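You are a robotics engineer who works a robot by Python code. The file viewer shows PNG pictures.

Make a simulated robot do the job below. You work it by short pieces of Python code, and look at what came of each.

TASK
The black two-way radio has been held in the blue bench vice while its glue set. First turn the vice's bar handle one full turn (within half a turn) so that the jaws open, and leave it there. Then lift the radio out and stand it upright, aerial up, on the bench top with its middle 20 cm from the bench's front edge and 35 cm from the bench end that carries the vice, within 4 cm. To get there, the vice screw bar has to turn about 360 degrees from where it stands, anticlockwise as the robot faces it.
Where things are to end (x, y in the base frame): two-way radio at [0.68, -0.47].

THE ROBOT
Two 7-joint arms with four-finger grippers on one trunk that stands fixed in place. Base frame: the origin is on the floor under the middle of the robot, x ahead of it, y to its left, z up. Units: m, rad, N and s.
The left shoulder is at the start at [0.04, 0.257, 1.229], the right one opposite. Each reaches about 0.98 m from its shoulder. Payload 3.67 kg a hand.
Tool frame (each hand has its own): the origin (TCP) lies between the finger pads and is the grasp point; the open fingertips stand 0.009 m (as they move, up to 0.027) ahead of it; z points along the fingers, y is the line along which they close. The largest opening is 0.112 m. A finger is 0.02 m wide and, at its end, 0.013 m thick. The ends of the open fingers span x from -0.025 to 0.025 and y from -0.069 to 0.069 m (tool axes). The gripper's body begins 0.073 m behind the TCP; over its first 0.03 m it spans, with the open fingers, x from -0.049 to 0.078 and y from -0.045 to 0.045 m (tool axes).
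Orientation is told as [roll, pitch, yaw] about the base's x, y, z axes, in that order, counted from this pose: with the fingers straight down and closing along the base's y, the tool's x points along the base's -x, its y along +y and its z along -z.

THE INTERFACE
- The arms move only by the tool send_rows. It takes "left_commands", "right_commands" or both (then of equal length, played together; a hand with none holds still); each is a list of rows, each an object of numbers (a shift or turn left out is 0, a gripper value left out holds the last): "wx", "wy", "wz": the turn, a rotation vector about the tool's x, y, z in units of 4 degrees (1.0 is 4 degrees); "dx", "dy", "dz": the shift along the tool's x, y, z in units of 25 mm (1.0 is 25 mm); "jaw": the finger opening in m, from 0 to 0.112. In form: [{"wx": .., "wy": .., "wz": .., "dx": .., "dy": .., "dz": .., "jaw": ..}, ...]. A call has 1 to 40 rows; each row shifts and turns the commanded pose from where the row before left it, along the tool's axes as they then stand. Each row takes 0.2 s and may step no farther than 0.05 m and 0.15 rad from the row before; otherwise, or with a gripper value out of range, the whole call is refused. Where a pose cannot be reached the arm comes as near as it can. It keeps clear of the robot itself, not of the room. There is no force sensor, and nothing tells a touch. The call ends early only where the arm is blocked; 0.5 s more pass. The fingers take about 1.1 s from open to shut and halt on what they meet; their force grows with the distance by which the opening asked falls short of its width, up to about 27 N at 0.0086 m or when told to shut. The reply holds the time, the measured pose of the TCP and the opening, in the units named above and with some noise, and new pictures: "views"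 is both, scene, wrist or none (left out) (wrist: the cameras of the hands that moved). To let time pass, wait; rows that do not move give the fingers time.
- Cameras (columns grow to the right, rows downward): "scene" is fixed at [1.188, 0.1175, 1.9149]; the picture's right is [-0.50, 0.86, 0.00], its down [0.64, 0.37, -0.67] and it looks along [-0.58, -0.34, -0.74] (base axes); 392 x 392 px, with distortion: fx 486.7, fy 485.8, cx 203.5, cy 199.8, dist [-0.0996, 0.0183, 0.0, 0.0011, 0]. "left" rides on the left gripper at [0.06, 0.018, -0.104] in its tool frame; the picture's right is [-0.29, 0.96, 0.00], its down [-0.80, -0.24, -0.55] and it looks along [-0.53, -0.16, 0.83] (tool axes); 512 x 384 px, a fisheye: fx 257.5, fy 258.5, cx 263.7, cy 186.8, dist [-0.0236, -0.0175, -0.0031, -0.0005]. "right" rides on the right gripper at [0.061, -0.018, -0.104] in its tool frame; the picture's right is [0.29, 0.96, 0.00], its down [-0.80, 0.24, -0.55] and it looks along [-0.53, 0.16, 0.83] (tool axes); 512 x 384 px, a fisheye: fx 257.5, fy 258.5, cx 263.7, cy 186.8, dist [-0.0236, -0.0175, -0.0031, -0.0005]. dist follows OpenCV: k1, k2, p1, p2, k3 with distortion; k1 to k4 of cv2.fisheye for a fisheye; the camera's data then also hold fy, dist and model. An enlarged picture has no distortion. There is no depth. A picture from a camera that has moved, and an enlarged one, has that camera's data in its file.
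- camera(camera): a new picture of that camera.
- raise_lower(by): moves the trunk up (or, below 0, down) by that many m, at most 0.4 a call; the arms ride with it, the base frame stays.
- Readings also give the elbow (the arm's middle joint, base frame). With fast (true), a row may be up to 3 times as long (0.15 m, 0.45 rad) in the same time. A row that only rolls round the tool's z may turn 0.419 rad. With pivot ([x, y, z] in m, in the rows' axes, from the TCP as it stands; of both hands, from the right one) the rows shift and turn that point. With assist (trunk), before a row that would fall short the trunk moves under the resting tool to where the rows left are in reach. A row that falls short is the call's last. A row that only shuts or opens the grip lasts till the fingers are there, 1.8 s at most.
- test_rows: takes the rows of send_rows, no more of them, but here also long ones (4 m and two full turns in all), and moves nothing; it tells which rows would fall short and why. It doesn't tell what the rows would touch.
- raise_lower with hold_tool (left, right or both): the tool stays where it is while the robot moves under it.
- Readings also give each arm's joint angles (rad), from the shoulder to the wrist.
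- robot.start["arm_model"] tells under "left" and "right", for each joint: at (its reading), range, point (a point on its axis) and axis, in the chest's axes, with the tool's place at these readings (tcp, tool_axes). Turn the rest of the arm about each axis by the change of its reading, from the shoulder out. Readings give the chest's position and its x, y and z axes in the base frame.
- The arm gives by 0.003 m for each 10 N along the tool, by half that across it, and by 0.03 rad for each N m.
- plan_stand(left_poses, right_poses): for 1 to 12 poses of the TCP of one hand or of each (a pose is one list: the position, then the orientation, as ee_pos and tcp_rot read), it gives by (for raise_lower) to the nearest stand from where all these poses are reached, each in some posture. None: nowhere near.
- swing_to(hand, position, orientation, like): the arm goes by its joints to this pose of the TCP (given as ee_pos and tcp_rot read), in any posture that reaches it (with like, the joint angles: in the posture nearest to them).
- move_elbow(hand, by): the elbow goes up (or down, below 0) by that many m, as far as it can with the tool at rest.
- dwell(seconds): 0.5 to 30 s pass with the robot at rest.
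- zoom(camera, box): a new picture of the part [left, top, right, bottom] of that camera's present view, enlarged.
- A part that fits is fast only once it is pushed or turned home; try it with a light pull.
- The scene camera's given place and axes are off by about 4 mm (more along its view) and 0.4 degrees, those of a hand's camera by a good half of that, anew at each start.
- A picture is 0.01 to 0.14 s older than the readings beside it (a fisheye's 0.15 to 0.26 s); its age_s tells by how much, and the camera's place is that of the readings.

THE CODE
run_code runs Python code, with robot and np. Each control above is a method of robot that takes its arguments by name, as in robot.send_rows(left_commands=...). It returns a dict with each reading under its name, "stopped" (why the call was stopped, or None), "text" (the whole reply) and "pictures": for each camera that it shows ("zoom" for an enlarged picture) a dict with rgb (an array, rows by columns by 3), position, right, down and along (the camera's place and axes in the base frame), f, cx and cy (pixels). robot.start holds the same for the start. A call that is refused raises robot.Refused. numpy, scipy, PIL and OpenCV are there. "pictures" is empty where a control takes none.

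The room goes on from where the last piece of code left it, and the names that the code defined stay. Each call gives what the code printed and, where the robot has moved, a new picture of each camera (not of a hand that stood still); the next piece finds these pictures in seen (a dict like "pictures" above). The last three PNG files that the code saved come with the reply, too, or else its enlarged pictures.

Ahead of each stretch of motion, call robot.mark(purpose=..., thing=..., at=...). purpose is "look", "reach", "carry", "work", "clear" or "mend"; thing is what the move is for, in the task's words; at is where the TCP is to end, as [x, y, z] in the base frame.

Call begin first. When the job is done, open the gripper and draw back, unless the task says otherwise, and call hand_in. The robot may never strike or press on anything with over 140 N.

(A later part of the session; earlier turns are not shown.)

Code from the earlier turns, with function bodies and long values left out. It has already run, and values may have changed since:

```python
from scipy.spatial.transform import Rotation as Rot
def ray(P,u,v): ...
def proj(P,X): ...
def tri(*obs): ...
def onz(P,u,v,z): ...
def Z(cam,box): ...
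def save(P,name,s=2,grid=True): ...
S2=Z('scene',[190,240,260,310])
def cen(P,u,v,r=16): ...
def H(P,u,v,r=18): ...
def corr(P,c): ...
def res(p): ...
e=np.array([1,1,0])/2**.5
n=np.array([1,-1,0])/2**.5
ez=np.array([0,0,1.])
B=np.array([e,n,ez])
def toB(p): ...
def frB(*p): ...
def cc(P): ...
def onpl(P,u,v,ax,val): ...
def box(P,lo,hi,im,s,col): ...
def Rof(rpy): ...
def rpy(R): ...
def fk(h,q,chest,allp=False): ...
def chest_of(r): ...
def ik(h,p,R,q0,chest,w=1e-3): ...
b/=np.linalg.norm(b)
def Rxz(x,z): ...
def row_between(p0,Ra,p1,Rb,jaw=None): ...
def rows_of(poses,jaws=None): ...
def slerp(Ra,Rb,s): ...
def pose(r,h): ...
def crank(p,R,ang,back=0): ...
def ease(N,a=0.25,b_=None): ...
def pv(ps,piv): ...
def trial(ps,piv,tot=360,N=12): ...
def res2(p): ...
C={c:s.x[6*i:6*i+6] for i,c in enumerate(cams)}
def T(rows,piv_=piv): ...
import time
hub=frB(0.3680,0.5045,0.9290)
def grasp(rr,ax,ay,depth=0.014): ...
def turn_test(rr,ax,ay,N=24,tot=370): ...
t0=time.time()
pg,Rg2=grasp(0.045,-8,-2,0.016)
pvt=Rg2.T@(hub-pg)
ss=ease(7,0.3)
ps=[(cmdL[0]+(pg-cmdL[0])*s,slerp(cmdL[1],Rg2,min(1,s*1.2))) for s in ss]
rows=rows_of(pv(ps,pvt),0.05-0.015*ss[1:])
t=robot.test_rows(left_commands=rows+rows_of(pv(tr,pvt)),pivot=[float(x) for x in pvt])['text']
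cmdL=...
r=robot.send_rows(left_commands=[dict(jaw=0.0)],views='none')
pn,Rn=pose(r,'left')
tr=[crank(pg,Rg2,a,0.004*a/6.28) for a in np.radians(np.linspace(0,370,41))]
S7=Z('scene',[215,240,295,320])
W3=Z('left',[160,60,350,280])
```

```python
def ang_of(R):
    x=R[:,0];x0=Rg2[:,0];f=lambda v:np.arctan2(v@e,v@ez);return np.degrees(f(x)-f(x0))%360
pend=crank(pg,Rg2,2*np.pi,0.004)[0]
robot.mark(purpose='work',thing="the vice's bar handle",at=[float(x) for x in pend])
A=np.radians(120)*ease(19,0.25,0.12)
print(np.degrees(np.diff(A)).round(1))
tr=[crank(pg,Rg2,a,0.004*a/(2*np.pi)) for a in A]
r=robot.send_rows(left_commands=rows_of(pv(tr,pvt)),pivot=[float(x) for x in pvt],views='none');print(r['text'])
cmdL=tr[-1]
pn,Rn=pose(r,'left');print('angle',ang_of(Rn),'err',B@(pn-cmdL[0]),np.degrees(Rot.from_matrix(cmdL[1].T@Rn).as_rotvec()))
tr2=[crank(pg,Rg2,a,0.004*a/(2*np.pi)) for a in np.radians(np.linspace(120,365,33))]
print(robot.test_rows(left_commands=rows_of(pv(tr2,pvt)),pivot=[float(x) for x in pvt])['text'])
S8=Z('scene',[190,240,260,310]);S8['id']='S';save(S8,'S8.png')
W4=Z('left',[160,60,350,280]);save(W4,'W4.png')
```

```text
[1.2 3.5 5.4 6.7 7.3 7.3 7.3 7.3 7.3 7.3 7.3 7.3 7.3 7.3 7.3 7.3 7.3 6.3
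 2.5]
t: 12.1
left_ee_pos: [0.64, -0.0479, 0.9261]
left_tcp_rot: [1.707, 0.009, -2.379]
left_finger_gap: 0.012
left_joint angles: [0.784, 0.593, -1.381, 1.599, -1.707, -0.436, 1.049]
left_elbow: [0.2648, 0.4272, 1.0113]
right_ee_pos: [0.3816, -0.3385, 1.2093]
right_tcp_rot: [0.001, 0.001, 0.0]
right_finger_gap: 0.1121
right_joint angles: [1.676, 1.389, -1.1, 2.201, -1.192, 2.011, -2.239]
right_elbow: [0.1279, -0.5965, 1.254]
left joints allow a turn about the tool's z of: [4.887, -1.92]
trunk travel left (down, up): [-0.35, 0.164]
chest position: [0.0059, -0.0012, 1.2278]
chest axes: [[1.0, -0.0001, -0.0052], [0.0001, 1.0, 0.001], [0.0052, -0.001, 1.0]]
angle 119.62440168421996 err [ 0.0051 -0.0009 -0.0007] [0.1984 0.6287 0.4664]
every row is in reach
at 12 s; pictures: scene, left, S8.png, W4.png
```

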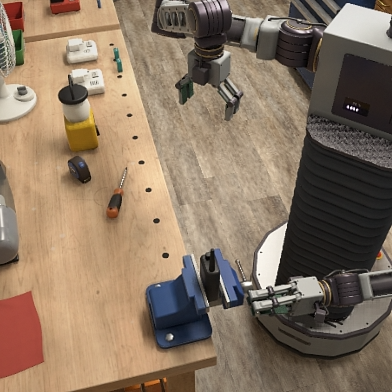

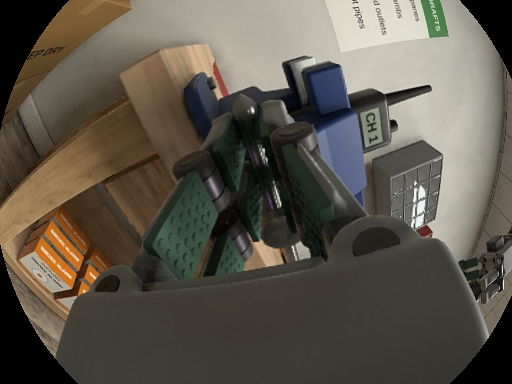

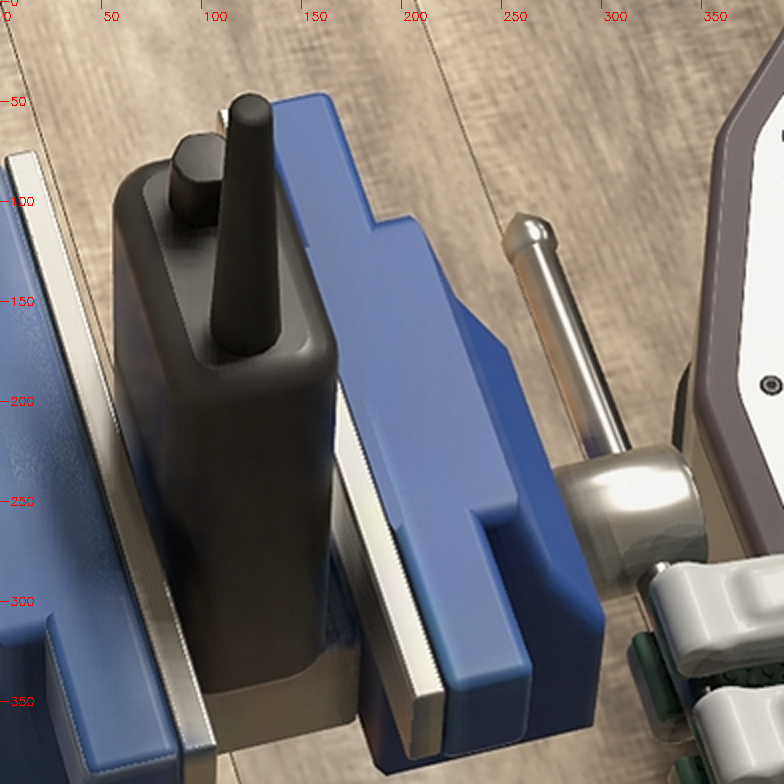

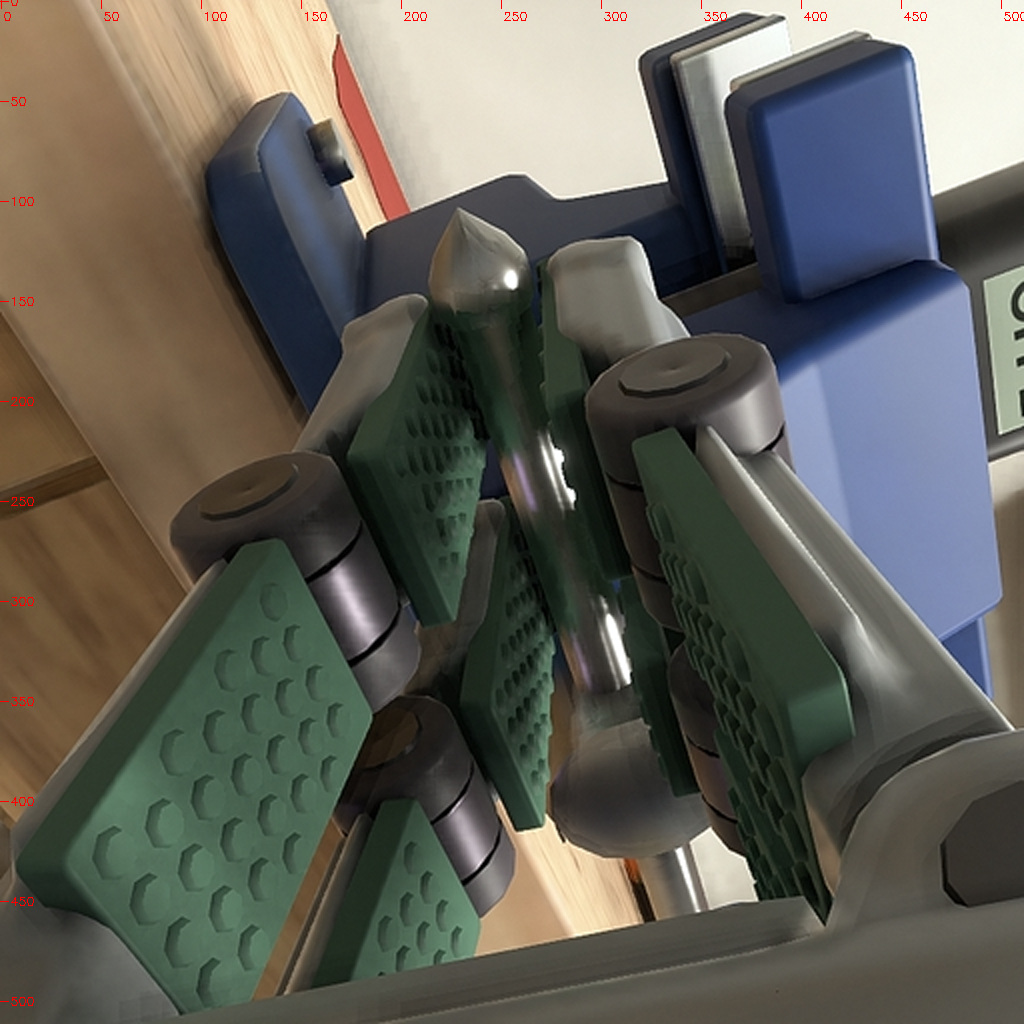

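```python
print('jaw moved',onpl(S8,206.5,348.5,2,1.0066)-onpl(S2,201,350,2,1.0066))
dlt=frB(0.0023,0,-0.0014);off=frB(0.0002,0,0.0013);err0=frB(0.0005,0,0.0008)
def crank2(a,w):
    p,R=crank(pg,Rg2,a,(0.004+0.002*w)*a/(2*np.pi));Q=Rot.from_rotvec(-n*a).as_matrix()
    return p+w*(dlt-off+Q@(err0-dlt)),R
A=np.radians(120+240.4*ease(36,0.09,0.12))
print(np.degrees(np.diff(A)).round(1))
tr=[crank2(a,min(1,i/3)) for i,a in enumerate(A)]
rows=rows_of(pv(tr,pvt))
t=robot.test_rows(left_commands=rows,pivot=[float(x) for x in pvt])['text'];print(t)
if t.startswith('every'):
    robot.mark(purpose='work',thing="the vice's bar handle",at=[float(x) for x in tr[-1][0]])
    r=robot.send_rows(left_commands=rows,pivot=[float(x) for x in pvt],views='none');print(r['text'])
    cmdL=tr[-1]
    pn,Rn=pose(r,'left');print('angle',ang_of(Rn),'err',B@(pn-cmdL[0]),np.degrees(Rot.from_matrix(cmdL[1].T@Rn).as_rotvec()))
    S9=Z('scene',[190,240,260,310]);S9['id']='S';save(S9,'S9.png')
    W5=Z('left',[60,20,290,250]);save(W5,'W5.png')
```

```text
jaw moved [-0.0001 -0.0022  0.    ]
[1.7 4.8 6.8 7.2 7.2 7.2 7.2 7.2 7.2 7.2 7.2 7.2 7.2 7.2 7.2 7.2 7.2 7.2
 7.2 7.2 7.2 7.2 7.2 7.2 7.2 7.2 7.2 7.2 7.2 7.2 7.2 7.2 6.9 5.7 3.7 1.3]
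every row is in reach
t: 19.5
left_ee_pos: [0.5872, -0.093, 0.9689]
left_tcp_rot: [-1.367, 1.045, 0.851]
left_finger_gap: 0.0092
left_joint angles: [0.38, 0.415, -0.822, 1.868, 0.576, -0.326, 2.62]
left_elbow: [0.1836, 0.3775, 0.9311]
right_ee_pos: [0.3813, -0.3386, 1.2093]
right_tcp_rot: [0.001, 0.001, 0.0]
right_finger_gap: 0.1121
right_joint angles: [1.676, 1.386, -1.1, 2.199, -1.194, 2.011, -2.238]
right_elbow: [0.1302, -0.5996, 1.2517]
left joints allow a turn about the tool's z of: [6.283, -1.047]
trunk travel left (down, up): [-0.35, 0.164]
chest position: [0.0044, -0.0011, 1.2275]
chest axes: [[1.0, -0.0001, -0.0044], [0.0001, 1.0, 0.0017], [0.0044, -0.0017, 1.0]]
angle 0.06781789841845864 err [ 0.0017 -0.0017 -0.0003] [-0.41    0.0595  0.344 ]
at 20 s; pictures: scene, left, S9.png, W5.png
```

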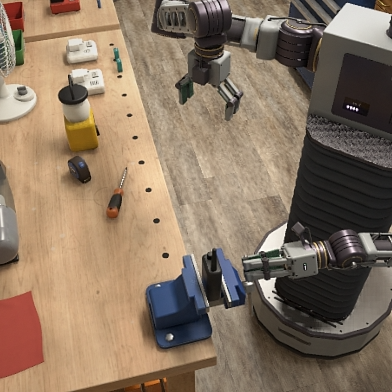

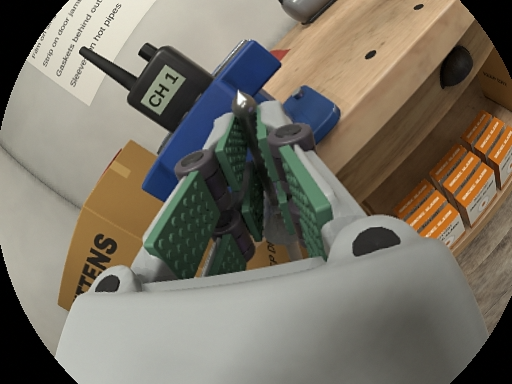

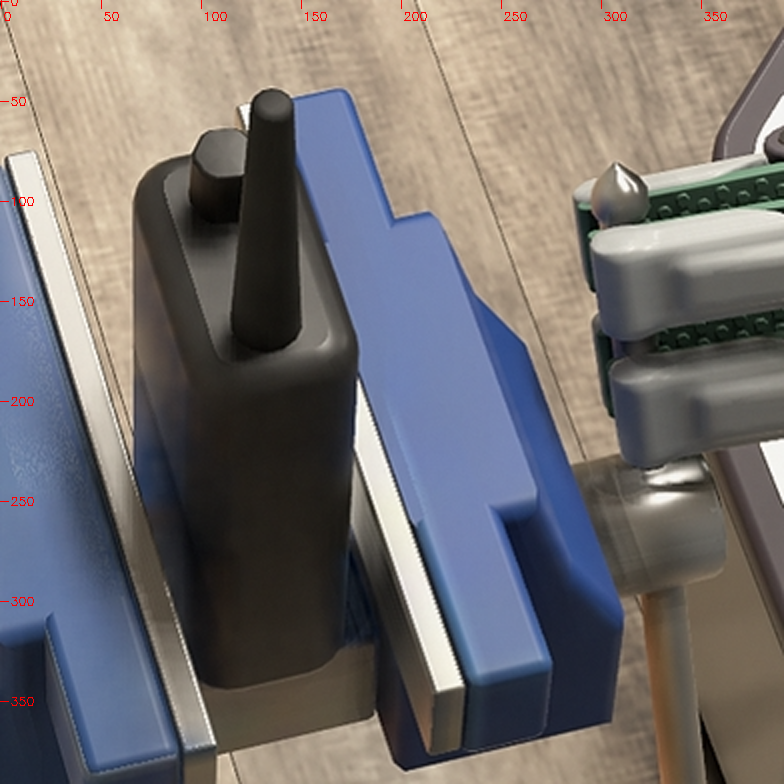

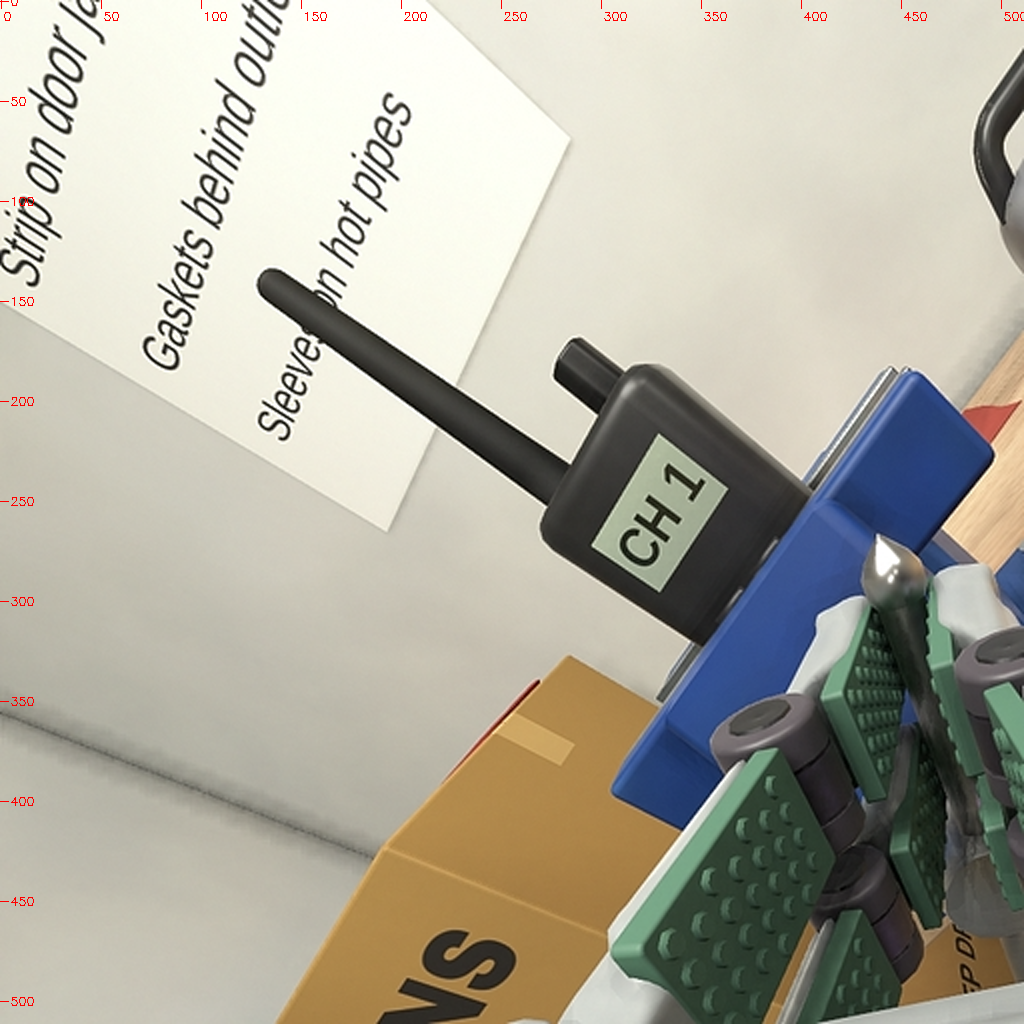

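```python
W5['id']='W'
print('jaw moved',onpl(S9,216.5,345.5,2,1.0066)-onpl(S2,201,350,2,1.0066))
for nm,o in dict(aerial=[(S9,135.5,52),(W5,136,141.5)],knob=[(S9,110,76.5),(W5,283,178)]).items():
    x,er=tri(*[(cc(P),u,v) for P,u,v in o]);print(nm,toB(x),er)
print('label',[onpl(W5,u,v,1,0.572) for u,v in[(329,217),(363,242),(329,295),(295,270)]])
print('top',onpl(W5,292,222,1,0.578),'sides',onpl(W5,370,215,1,0.58),onpl(W5,310,297,1,0.577))
print('bottom',onpl(S9,138,339,0,0.397))
rc=frB(0.3677,0.5892,0)
tgt=np.array([0.679,-0.470,0])
pR,RR=pose(r,'right');qR=np.array(r['right_joint angles']);ch=chest_of(r)
def Rside(th,yaw=0):
    th=np.radians(th);R=Rxz(-np.cos(th)*n-np.sin(th)*ez,np.sin(th)*n-np.cos(th)*ez)
    return Rot.from_euler('z',yaw,degrees=True).as_matrix()@R
for th in(35,45,55,65):
    R=Rside(th);g=rc+1.04*ez;pre=g-0.09*R[:,2];dz=0.8832-0.948
    ps=[(pR,RR),(pre,R),(g,R),(g+0.085*ez,R),(tgt+(1.04+0.085)*ez,R),(tgt+(1.04+dz)*ez,R),(tgt+(1.04+dz)*ez-0.1*R[:,2],R)]
    print(th,robot.test_rows(right_commands=rows_of(ps))['text'])
    q=qR
    for p_,R_ in ps[1:]:
        q,er=ik('right',p_,R_,q,ch);pts=fk('right',q,ch,True)[2];print('  ',np.round(q,2),round(er,4),'elbow',np.round(pts[3],2),'wrist B',np.round(toB(pts[5]),2))
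```

```text
jaw moved [-0.0003 -0.0062  0.    ]
aerial [0.3859 0.5895 1.1253] [0.0041, 0.0041]
knob [0.356  0.5904 1.0718] [0.003, 0.003]
label [array([0.355 , 0.572 , 1.0425]), array([0.3536, 0.572 , 1.0239]), array([0.3891, 0.572 , 1.0225]), array([0.3887, 0.572 , 1.0424])]
top [0.3705 0.578  1.0553] sides [0.3418 0.58   1.0287] [0.3988 0.577  1.0298]
bottom [0.397  0.5894 0.9511]
35 every row is in reach
   [ 1.64  0.46 -1.5   1.63 -2.09  1.87 -1.3 ] 0.0 elbow [ 0.37 -0.38  1.25] wrist B [0.37 0.41 1.3 ]
   [ 1.56  0.51 -1.57  1.56 -2.18  1.72 -1.34] 0.0 elbow [ 0.36 -0.4   1.22] wrist B [0.37 0.46 1.22]
   [ 1.66  0.5  -1.5   1.54 -2.1   1.81 -1.42] 0.0 elbow [ 0.36 -0.4   1.26] wrist B [0.37 0.46 1.31]
   [ 1.66  1.08 -1.5   1.61 -2.11  1.55 -1.86] 0.0 elbow [ 0.23 -0.55  1.25] wrist B [0.15 0.69 1.31]
   [ 1.46  1.09 -1.6   1.61 -2.24  1.32 -1.71] 0.0 elbow [ 0.23 -0.55  1.21] wrist B [0.15 0.69 1.16]
   [ 1.57  1.14 -1.54  1.81 -2.17  1.52 -1.68] 0.0 elbow [ 0.22 -0.56  1.23] wrist B [0.15 0.63 1.24]
45 every row is in reach
   [ 1.63  0.43 -1.56  1.7  -2.25  1.93 -1.23] 0.0 elbow [ 0.37 -0.37  1.25] wrist B [0.37 0.37 1.26]
   [ 1.56  0.49 -1.63  1.61 -2.33  1.76 -1.28] 0.0 elbow [ 0.37 -0.39  1.22] wrist B [0.37 0.43 1.2 ]
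   [ 1.66  0.49 -1.56  1.61 -2.25  1.84 -1.36] 0.0 elbow [ 0.36 -0.39  1.26] wrist B [0.37 0.43 1.28]
   [ 1.67  1.12 -1.57  1.71 -2.29  1.5  -1.76] 0.0 elbow [ 0.22 -0.56  1.25] wrist B [0.15 0.66 1.28]
   [ 1.47  1.1  -1.67  1.69 -2.44  1.31 -1.57] 0.0 elbow [ 0.23 -0.55  1.21] wrist B [0.15 0.66 1.13]
   [ 1.56  1.16 -1.62  1.93 -2.38  1.52 -1.54] 0.0 elbow [ 0.21 -0.56  1.23] wrist B [0.15 0.59 1.2 ]
55 every row is in reach
   [ 1.61  0.39 -1.64  1.74 -2.4   1.99 -1.17] 0.0 elbow [ 0.38 -0.36  1.24] wrist B [0.37 0.33 1.22]
   [ 1.56  0.46 -1.71  1.64 -2.48  1.81 -1.22] 0.0 elbow [ 0.37 -0.38  1.22] wrist B [0.37 0.41 1.17]
   [ 1.67  0.47 -1.63  1.65 -2.4   1.88 -1.32] 0.0 elbow [ 0.37 -0.39  1.26] wrist B [0.37 0.41 1.25]
   [ 1.69  1.14 -1.66  1.8  -2.47  1.47 -1.65] 0.0 elbow [ 0.22 -0.56  1.25] wrist B [0.15 0.63 1.25]
   [ 1.49  1.1  -1.77  1.74 -2.65  1.33 -1.42] 0.0 elbow [ 0.23 -0.55  1.21] wrist B [0.15 0.63 1.1 ]
   [ 1.56  1.15 -1.73  2.01 -2.6   1.55 -1.4 ] 0.0 elbow [ 0.21 -0.56  1.22] wrist B [0.15 0.55 1.16]
65 every row is in reach
   [ 1.68  0.32 -1.81  1.75 -2.45  2.01 -1.07] 0.0 elbow [ 0.38 -0.34  1.26] wrist B [0.37 0.31 1.17]
   [ 1.65  0.4  -1.88  1.65 -2.53  1.83 -1.11] 0.0 elbow [ 0.37 -0.37  1.24] wrist B [0.37 0.39 1.13]
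   [ 1.76  0.43 -1.81  1.68 -2.46  1.88 -1.22] 0.0 elbow [ 0.37 -0.37  1.28] wrist B [0.37 0.39 1.22]
   [ 1.83  1.13 -1.89  1.86 -2.64  1.45 -1.5 ] 0.0 elbow [ 0.21 -0.56  1.26] wrist B [0.15 0.61 1.22]
   [ 1.61  1.06 -2.    1.77 -2.82  1.35 -1.24] 0.0 elbow [ 0.24 -0.55  1.22] wrist B [0.15 0.61 1.07]
   [ 1.67  1.1  -1.97  2.04 -2.79  1.59 -1.23] 0.0 elbow [ 0.23 -0.56  1.23] wrist B [0.15 0.52 1.11]
at 20 s; pictures: scene
```

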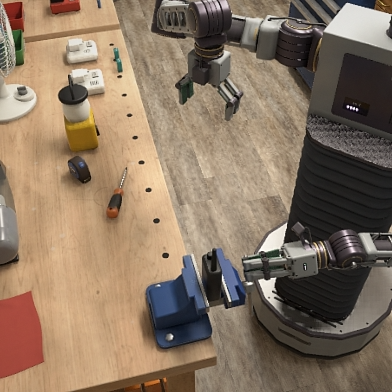

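```python
def bez(P,s):
    P=[np.array(p,float) for p in P]
    while len(P)>1:P=[a+(b_-a)*s for a,b_ in zip(P[:-1],P[1:])]
    return P[0]
def arc(P,ss):
    u=np.linspace(0,1,400);pts=np.array([bez(P,s) for s in u]);L=np.r_[0,np.cumsum(np.linalg.norm(np.diff(pts,axis=0),axis=1))]
    return [bez(P,np.interp(s*L[-1],L,u)) for s in ss]
p0,R0_=cmdL
p1=p0-0.12*n+0.10*e-0.01*ez
ss=ease(9,0.35)
pts=arc([p0,p0-0.10*n,p1],ss)
ps=[(p,R0_) for p in pts]
rows=[dict(jaw=0.04)]+rows_of(ps,0.04+0.072*ss[1:]**1.5)
t=robot.test_rows(left_commands=rows)['text'];print(t)
if t.startswith('every'):
    robot.mark(purpose='clear',thing="the vice's bar handle",at=[float(x) for x in p1])
    r=robot.send_rows(left_commands=rows,views='none');print(r['text']);cmdL=ps[-1]
    S10=Z('scene',[140,230,270,360]);S10['id']='S';save(S10,'S10.png')
```

```text
every row is in reach
t: 22.2
left_ee_pos: [0.5724, 0.0641, 0.9615]
left_tcp_rot: [-1.373, 1.052, 0.852]
left_finger_gap: 0.1114
left_joint angles: [0.489, 0.955, -0.969, 2.005, 0.963, -0.012, 2.588]
left_elbow: [0.1646, 0.5268, 1.0374]
right_ee_pos: [0.3803, -0.3363, 1.2105]
right_tcp_rot: [0.001, 0.001, 0.0]
right_finger_gap: 0.1121
right_joint angles: [1.676, 1.386, -1.1, 2.196, -1.194, 2.012, -2.239]
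right_elbow: [0.1342, -0.5943, 1.2505]
left joints allow a turn about the tool's z of: [6.283, -1.047]
trunk travel left (down, up): [-0.35, 0.164]
chest position: [0.0045, -0.0002, 1.2266]
chest axes: [[1.0, 0.0001, -0.0034], [-0.0001, 1.0, 0.0006], [0.0034, -0.0006, 1.0]]
at 22 s; pictures: scene, left, S10.png
```

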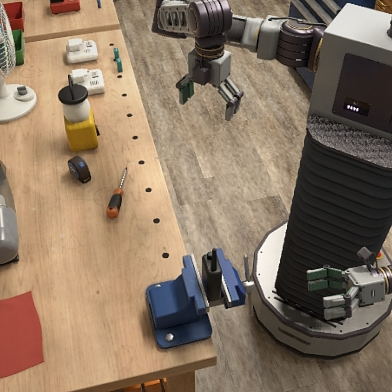

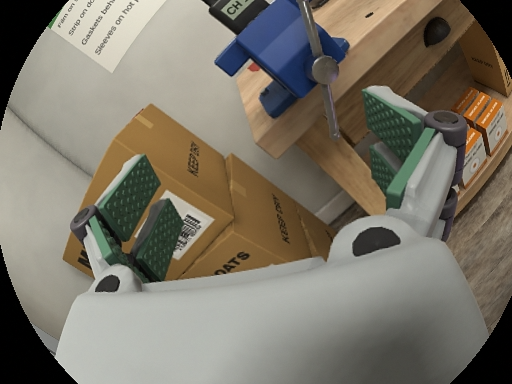

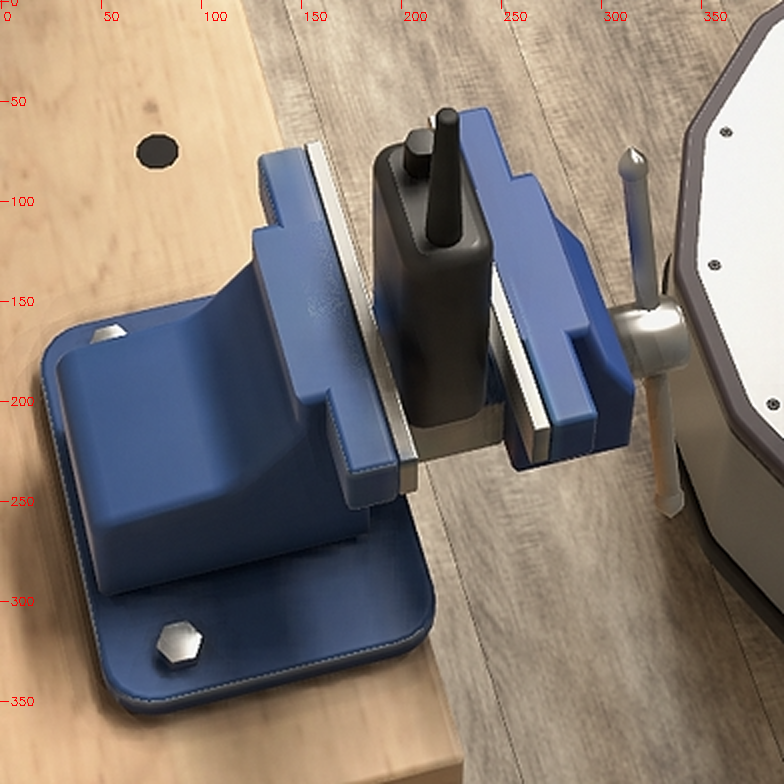

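```python
Rr_=Rside(50);g=frB(0.369,0.589,1.036);zt=Rr_[:,2]
pR,RR=pose(r,'right')
pre=g-0.07*zt
ss=ease(16,0.25,0.3)
pts=arc([pR,frB(0.2,0.46,1.20),g-0.17*zt,pre],ss)
ps=[(p,slerp(RR,Rr_,min(1,s*1.1))) for p,s in zip(pts,ss)]
def mind(ps):
    out=[]
    ob=np.array([frB(e_,n_,z_) for e_ in np.linspace(.34,.398,5) for n_ in(.571,.607) for z_ in np.linspace(1.0,1.06,5)]+[frB(.385,.589,z_) for z_ in np.linspace(1.06,1.13,8)])
    loc=np.array([[x,y,z] for x in(-.025,0,.025) for y in(-.069,-.045,.045,.069) for z in(.02,-.02,-.07)])
    for p,R in ps:
        w=p+loc@R.T;out.append(np.linalg.norm(w[:,None]-ob[None],axis=2).min())
    return np.round(out,3)
print(mind(ps))
rows=rows_of(ps,0.112+(0.09-0.112)*ss[1:])
print(max(np.linalg.norm([r_['wx'],r_['wy'],r_['wz']]) for r_ in rows)*np.radians(4),max(np.linalg.norm([r_['dx'],r_['dy'],r_['dz']]) for r_ in rows)*.025)
rest=[(pre,Rr_),(g,Rr_),(g+0.085*ez,Rr_),(tgt+1.12*ez,Rr_),(tgt+0.97*ez,Rr_),(tgt+0.97*ez-0.12*zt,Rr_)]
t=robot.test_rows(right_commands=rows+rows_of(rest))['text'];print(t)
if t.startswith('every'):
    robot.mark(purpose='reach',thing="the two-way radio",at=[float(x) for x in g])
    r=robot.send_rows(right_commands=rows,views='none');print(r['text']);cmdR=ps[-1]
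    pn,Rn=pose(r,'right');print('err',B@(pn-cmdR[0]),np.degrees(Rot.from_matrix(cmdR[1].T@Rn).as_rotvec()))
    V1=Z('right',[130,60,390,320]);save(V1,'V1.png')
```

```text
[0.291 0.286 0.271 0.249 0.225 0.201 0.179 0.16  0.139 0.118 0.099 0.084
 0.068 0.055 0.043 0.031 0.027]
0.09924853047189634 0.031205749874989048
every row is in reach
t: 26.8
left_ee_pos: [0.5733, 0.0648, 0.9617]
left_tcp_rot: [-1.376, 1.051, 0.85]
left_finger_gap: 0.1114
left_joint angles: [0.483, 0.955, -0.963, 2.009, 0.962, -0.016, 2.587]
left_elbow: [0.1599, 0.5276, 1.0359]
right_ee_pos: [0.6363, -0.1183, 1.0826]
right_tcp_rot: [-0.008, -0.877, -0.781]
right_finger_gap: 0.09
right_joint angles: [1.888, 0.375, -1.922, 1.724, -2.072, 1.749, -1.058]
right_elbow: [0.3642, -0.3579, 1.3241]
right joints allow a turn about the tool's z of: [4.189, -1.92]
trunk travel left (down, up): [-0.35, 0.164]
chest position: [0.0052, 0.0002, 1.2271]
chest axes: [[1.0, 0.0, -0.0044], [0.0, 1.0, -0.0007], [0.0044, 0.0007, 1.0]]
err [-0.0027 -0.0018  0.0016] [ 0.265  -0.249  -0.1606]
at 27 s; pictures: scene, right, V1.png
```

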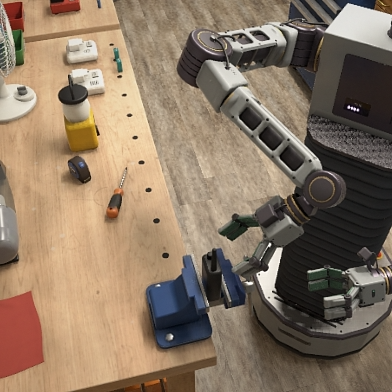

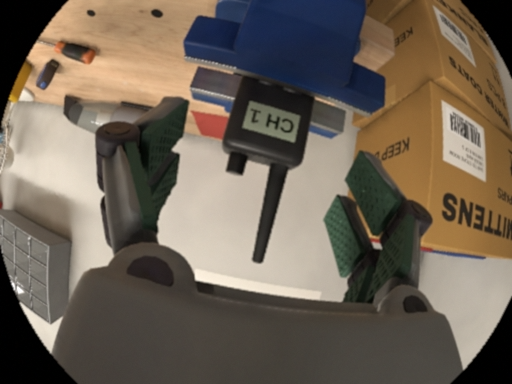

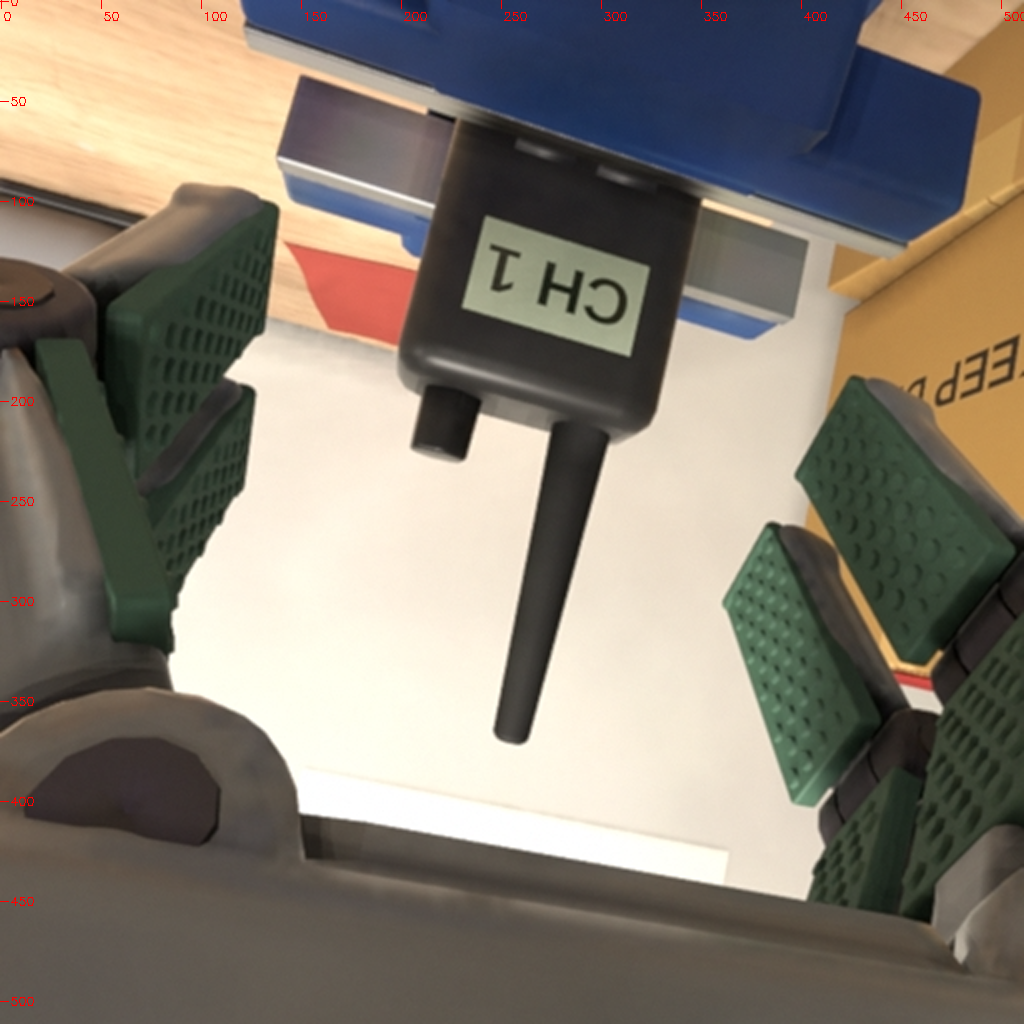

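```python
C['V']=np.r_[Rn@RR.T@C['R'][:3],Rn@RR.T@C['R'][3:]];V1['id']='V'
print('cam in tool',Rn.T@(V1['position']-pn))
for tag in('corr','raw'):
    if tag=='raw':Cv=C['V'];C['V']=np.zeros(6)
    print(tag,'label',[onpl(V1,u,v,1,0.572) for u,v in[(242,108),(325,133),(315.5,178),(231,154)]])
    print(' plate',onpl(V1,122,24,2,1.0066),onpl(V1,443,128,2,1.0066),onpl(V1,138,78,2,1.0066),onpl(V1,397,158,2,1.0066))
    print(' aerial',onpl(V1,255.5,369,1,0.589),'knob',onpl(V1,219,226,1,0.589))
    for uv,y in[((138,103),-.045),((132,163),-.045),((127,195),-.045),((123,241),-.045),((426,189),.045),((398,238),.045),((384,262),.045),((362,301),.045)]:
        o,d=ray(cc(V1),*uv);o=Rn.T@(o-pn);d=Rn.T@d;print('  pad',o+d*(y-o[1])/d[1])
C['V']=Cv
```

```text
cam in tool [ 0.0625 -0.0171 -0.1027]
corr label [array([0.3523, 0.572 , 1.0239]), array([0.3882, 0.572 , 1.0236]), array([0.3884, 0.572 , 1.0435]), array([0.3526, 0.572 , 1.0437])]
 plate [0.3    0.5702 1.0066] [0.4385 0.5691 1.0066] [0.3011 0.611  1.0066] [0.4394 0.6106 1.0066]
 aerial [0.3852 0.589  1.1258] knob [0.3555 0.589  1.0703]
  pad [ 0.0235 -0.045   0.0261]
  pad [ 0.0026 -0.045   0.0284]
  pad [-0.0091 -0.045   0.027 ]
  pad [-0.0308 -0.045   0.03  ]
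  pad [0.0278 0.045  0.0119]
  pad [0.0094 0.045  0.012 ]
  pad [-0.0008  0.045   0.0123]
  pad [-0.019   0.045   0.0122]
raw label [array([0.3519, 0.572 , 1.0269]), array([0.3878, 0.572 , 1.0267]), array([0.388 , 0.572 , 1.0466]), array([0.3521, 0.572 , 1.0467])]
 plate [0.2979 0.5752 1.0066] [0.4413 0.5746 1.0066] [0.2988 0.6179 1.0066] [0.4424 0.6182 1.0066]
 aerial [0.3848 0.589  1.1292] knob [0.355  0.589  1.0735]
  pad [ 0.0221 -0.045   0.022 ]
  pad [ 0.0017 -0.045   0.0238]
  pad [-0.0097 -0.045   0.0223]
  pad [-0.0309 -0.045   0.0249]
  pad [0.0255 0.045  0.0104]
  pad [0.007  0.045  0.0105]
  pad [-0.0034  0.045   0.0108]
  pad [-0.0217  0.045   0.0107]
at 27 s; pictures: none, as the robot has not moved
```

```python
gc=g+frB(0.0017,0.0015,-0.001)
ss=ease(7,0.3,0.45)
ps=[(cmdR[0]+(gc-cmdR[0])*s,Rr_) for s in ss]
rows=rows_of(ps,0.09-0.012*ss[1:])+[dict(),dict(jaw=0.0)]
robot.mark(purpose='reach',thing="the two-way radio",at=[float(x) for x in g])
r=robot.send_rows(right_commands=rows,views='none');print(r['text']);cmdR=ps[-1]
pn,Rn=pose(r,'right');print('at',toB(pn),'err',B@(pn-cmdR[0]),np.degrees(Rot.from_matrix(cmdR[1].T@Rn).as_rotvec()))
pG,RG=pn,Rn
V2=Z('right',[130,40,410,320]);save(V2,'V2.png')
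S11=Z('scene',[170,215,280,325]);S11['id']='S';save(S11,'S11.png')
```

```text
t: 29.6
left_ee_pos: [0.5735, 0.0648, 0.9616]
left_tcp_rot: [-1.372, 1.05, 0.85]
left_finger_gap: 0.1114
left_joint angles: [0.483, 0.955, -0.962, 2.009, 0.962, -0.016, 2.587]
left_elbow: [0.1599, 0.5276, 1.0359]
right_ee_pos: [0.6786, -0.1559, 1.035]
right_tcp_rot: [-0.004, -0.873, -0.783]
right_finger_gap: 0.0578
right_joint angles: [1.827, 0.415, -1.986, 1.644, -2.152, 1.625, -1.098]
right_elbow: [0.3673, -0.3716, 1.2973]
right joints allow a turn about the tool's z of: [4.538, -1.92]
trunk travel left (down, up): [-0.35, 0.164]
chest position: [0.0055, 0.0002, 1.2271]
chest axes: [[1.0, 0.0, -0.0048], [0.0, 1.0, -0.0007], [0.0048, 0.0007, 1.0]]
at [0.3696 0.5901 1.035 ] err [-0.0011 -0.0004 -0.    ] [ 0.1239 -0.0194 -0.0883]
at 30 s; pictures: scene, right, V2.png, S11.png
```

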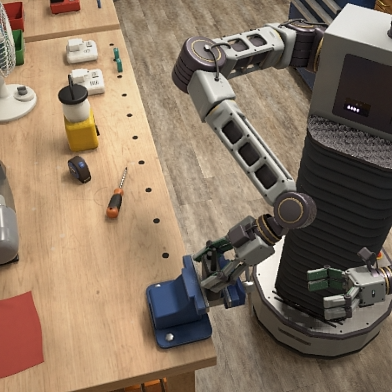

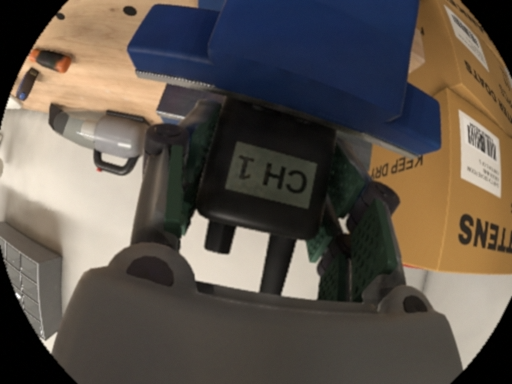

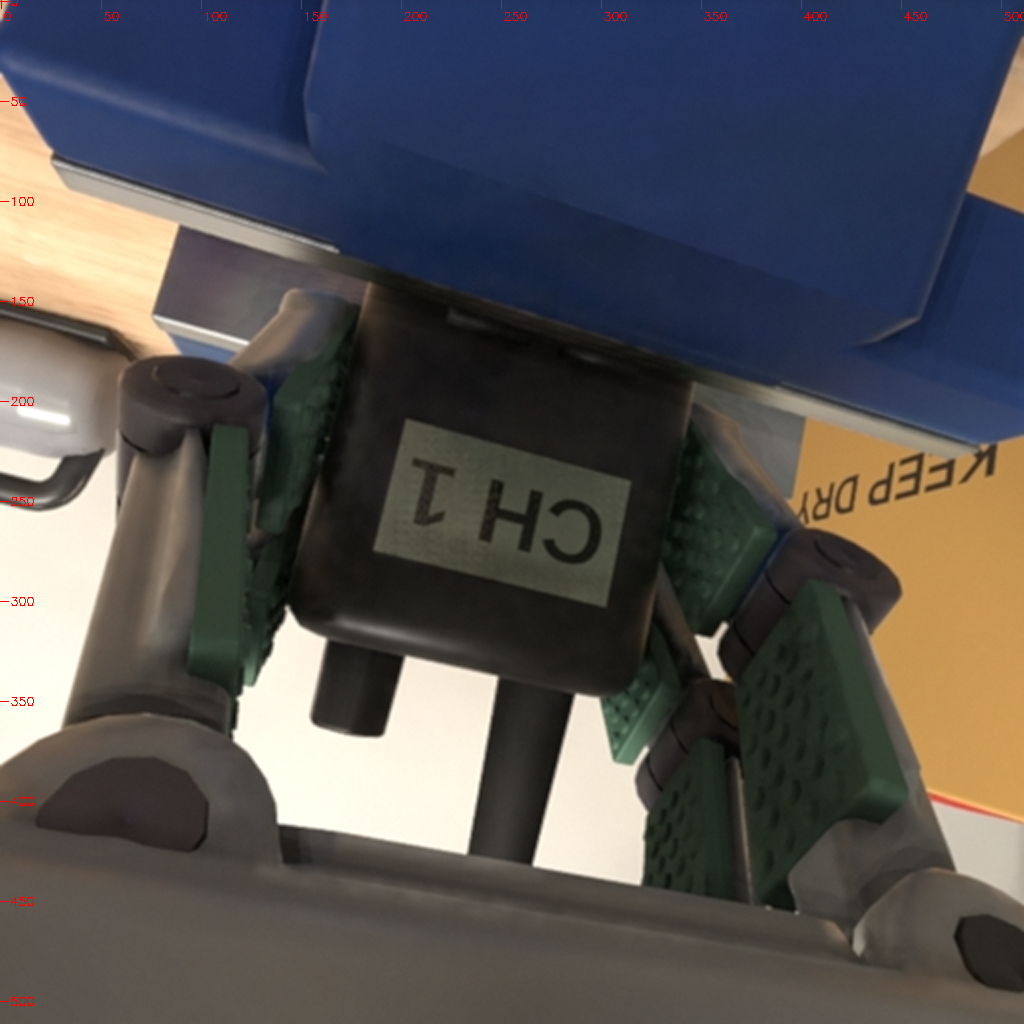

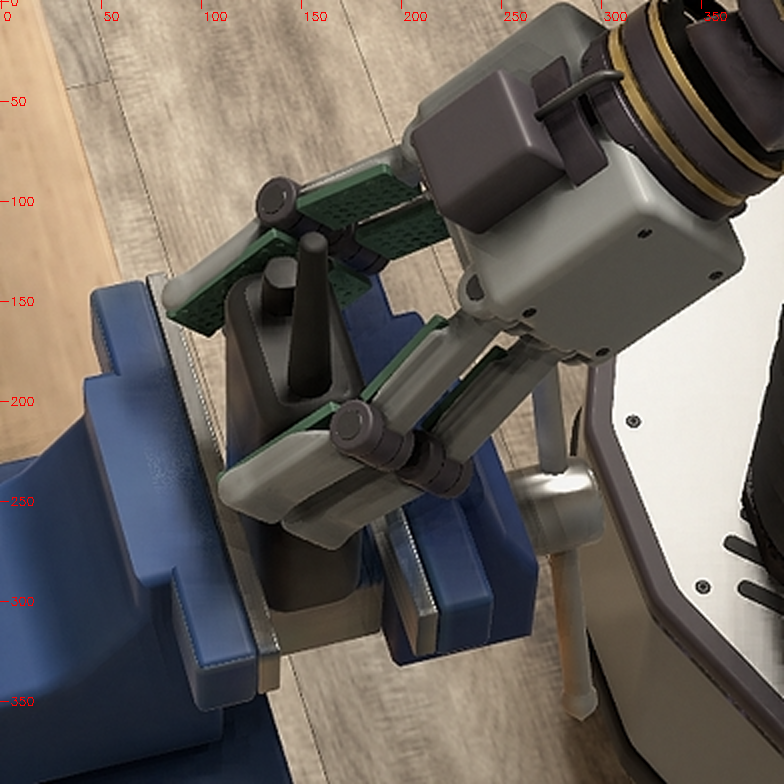

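```python
ss=ease(9,0.45,0.25)
ps=[(gc+0.09*s*ez+0.0025*min(1,s*0.09/0.012)*n,Rr_) for s in ss]
pset=tgt+(gc[2]-0.948+0.884)*ez
robot.mark(purpose='carry',thing="the two-way radio",at=[float(x) for x in pset])
r=robot.send_rows(right_commands=rows_of(ps),views='none');print(r['text']);cmdR=ps[-1]
pn,Rn=pose(r,'right');print('at',toB(pn),'err',B@(pn-cmdR[0]),np.degrees(Rot.from_matrix(cmdR[1].T@Rn).as_rotvec()))
V3=Z('right',[130,40,410,320]);save(V3,'V3.png')
V3b=Z('right',[190,10,380,200]);save(V3b,'V3b.png')
S12=Z('scene',[170,205,280,315]);S12['id']='S';save(S12,'S12.png')
```

```text
t: 31.9
left_ee_pos: [0.5735, 0.0648, 0.9615]
left_tcp_rot: [-1.372, 1.05, 0.852]
left_finger_gap: 0.1114
left_joint angles: [0.483, 0.955, -0.962, 2.009, 0.962, -0.016, 2.587]
left_elbow: [0.1599, 0.5276, 1.0359]
right_ee_pos: [0.6791, -0.1566, 1.126]
right_tcp_rot: [-0.004, -0.871, -0.784]
right_finger_gap: 0.0578
right_joint angles: [1.941, 0.438, -1.911, 1.641, -2.065, 1.693, -1.211]
right_elbow: [0.3536, -0.3781, 1.3353]
right joints allow a turn about the tool's z of: [4.538, -1.745]
trunk travel left (down, up): [-0.35, 0.164]
chest position: [0.0055, 0.0001, 1.2271]
chest axes: [[1.0, 0.0, -0.0048], [0.0, 1.0, -0.0007], [0.0048, 0.0007, 1.0]]
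at [0.3695 0.5909 1.126 ] err [-0.0012 -0.0021  0.001 ] [ 0.1679  0.0953 -0.0517]
at 32 s; pictures: scene, right, V3.png, V3b.png, S12.png
```

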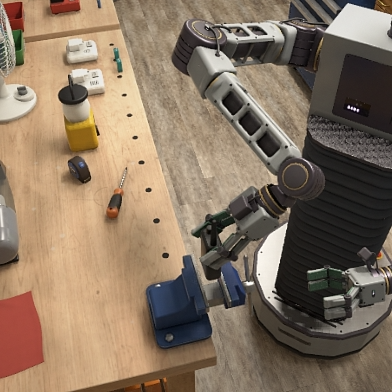

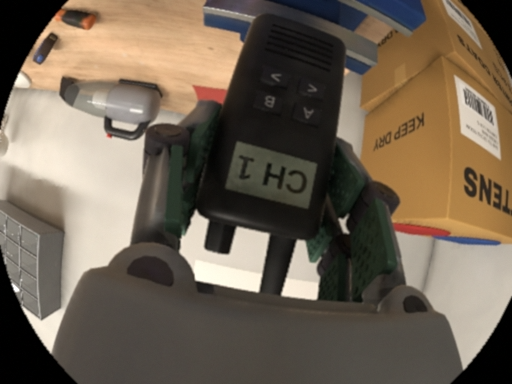

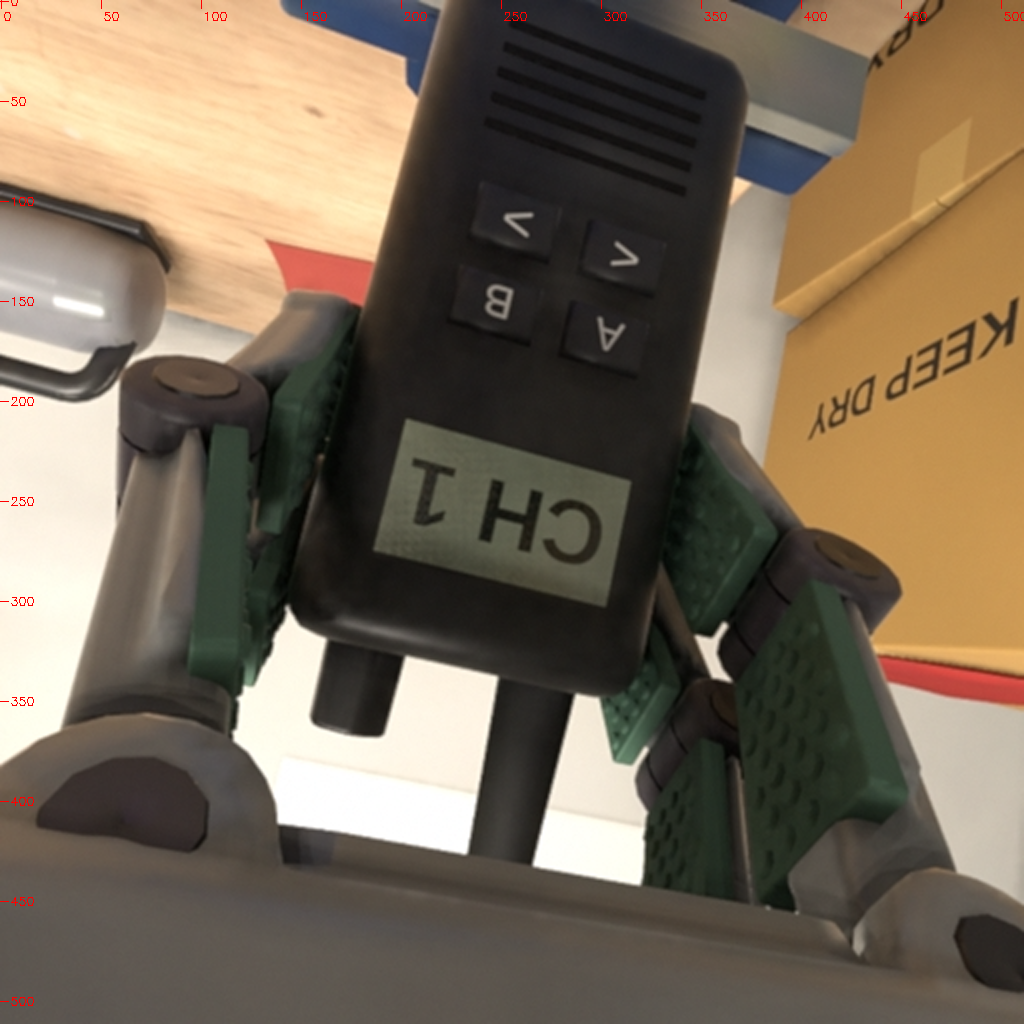

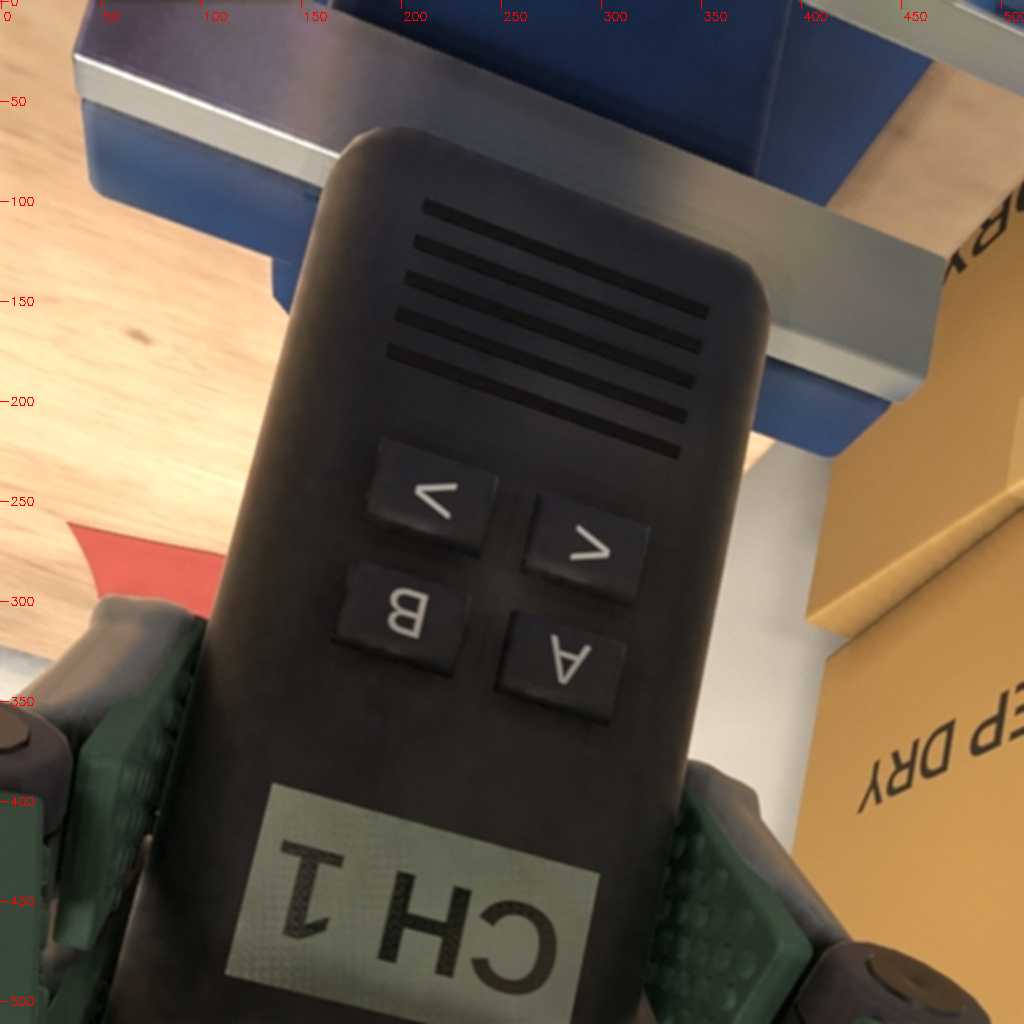

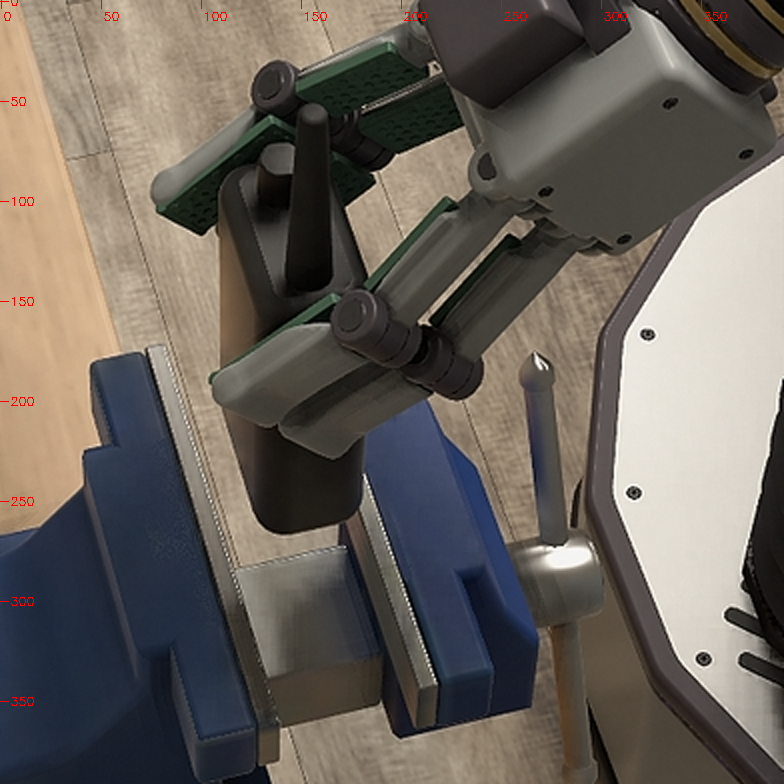

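```python
for z in(0.943,0.946,0.949):print(z,onpl(S12,150,277.5,2,z),onpl(S12,165,332,2,z))
C['V']=np.r_[Rn@RR.T@C['R'][:3],Rn@RR.T@C['R'][3:]];V3b['id']='V'
print('radio bottom edge',onpl(V3b,280,96,1,0.576),'scene',onpl(S12,152,265,0,0.397))
p0=cmdR[0];ph=tgt+(gc[2]-0.947+0.884+0.02)*ez
ss=ease(17,0.3,0.4)
pts=arc([p0,p0+(ph-p0)*np.array([.75,.75,0])+0.005*ez,ph+0.14*ez,ph],ss)
for p in pts:print(toB(p)-[0,0,0.088])
ps=[(p,Rr_) for p in pts];rows=rows_of(ps)
t=robot.test_rows(right_commands=rows+rows_of([(ph,Rr_),(ph-0.025*ez,Rr_),(ph-0.12*zt,Rr_)]))['text'];print(t)
if t.startswith('every'):
    r=robot.send_rows(right_commands=rows,views='none');print(r['text']);cmdR=ps[-1]
    pn,Rn=pose(r,'right');print('at',pn,toB(pn),'err',B@(pn-cmdR[0]),np.degrees(Rot.from_matrix(cmdR[1].T@Rn).as_rotvec()))
    V4=Z('right',[190,0,380,190]);save(V4,'V4.png')
    S13=Z('scene',[60,185,170,295]);S13['id']='S';save(S13,'S13.png')
```

```text
0.943 [0.3467 0.5813 0.943 ] [0.3881 0.5827 0.943 ]
0.946 [0.3485 0.5818 0.946 ] [0.3898 0.5833 0.946 ]
0.949 [0.3503 0.5823 0.949 ] [0.3915 0.5838 0.949 ]
radio bottom edge [0.3689 0.576  1.0388] scene [0.397  0.5953 1.0404]
[0.3707 0.593  1.037 ]
[0.3673 0.5964 1.0371]
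[0.3574 0.6061 1.0374]
[0.3419 0.6214 1.0378]
[0.3223 0.6407 1.0383]
[0.3004 0.6622 1.0386]
[0.2782 0.6841 1.0384]
[0.2559 0.706  1.0375]
[0.2337 0.7278 1.0352]
[0.2118 0.7495 1.0305]
[0.1905 0.7705 1.0217]
[0.1715 0.7891 1.0058]
[0.1583 0.8021 0.9826]
[0.1517 0.8087 0.9574]
[0.1489 0.8114 0.9352]
[0.148  0.8123 0.9182]
[0.1478 0.8125 0.9076]
[0.1478 0.8125 0.904 ]
every row is in reach
t: 36.4
left_ee_pos: [0.573, 0.0627, 0.9609]
left_tcp_rot: [-1.37, 1.05, 0.852]
left_finger_gap: 0.1114
left_joint angles: [0.483, 0.955, -0.962, 2.011, 0.962, -0.019, 2.587]
left_elbow: [0.1589, 0.5292, 1.0372]
right_ee_pos: [0.677, -0.471, 0.9926]
right_tcp_rot: [-0.001, -0.871, -0.785]
right_finger_gap: 0.0578
right_joint angles: [1.868, 1.066, -2.143, 1.765, -2.412, 1.255, -1.396]
right_elbow: [0.2296, -0.5493, 1.2647]
right joints allow a turn about the tool's z of: [4.538, -1.745]
trunk travel left (down, up): [-0.35, 0.164]
chest position: [0.0068, -0.0014, 1.2261]
chest axes: [[1.0, 0.0, -0.0044], [0.0, 1.0, 0.0007], [0.0044, -0.0007, 1.0]]
at [ 0.677  -0.471   0.9926] [0.1457 0.8118 0.9926] err [-0.0021 -0.0007  0.0006] [ 0.0398  0.0954 -0.0147]
at 36 s; pictures: scene, right, V4.png, S13.png
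```

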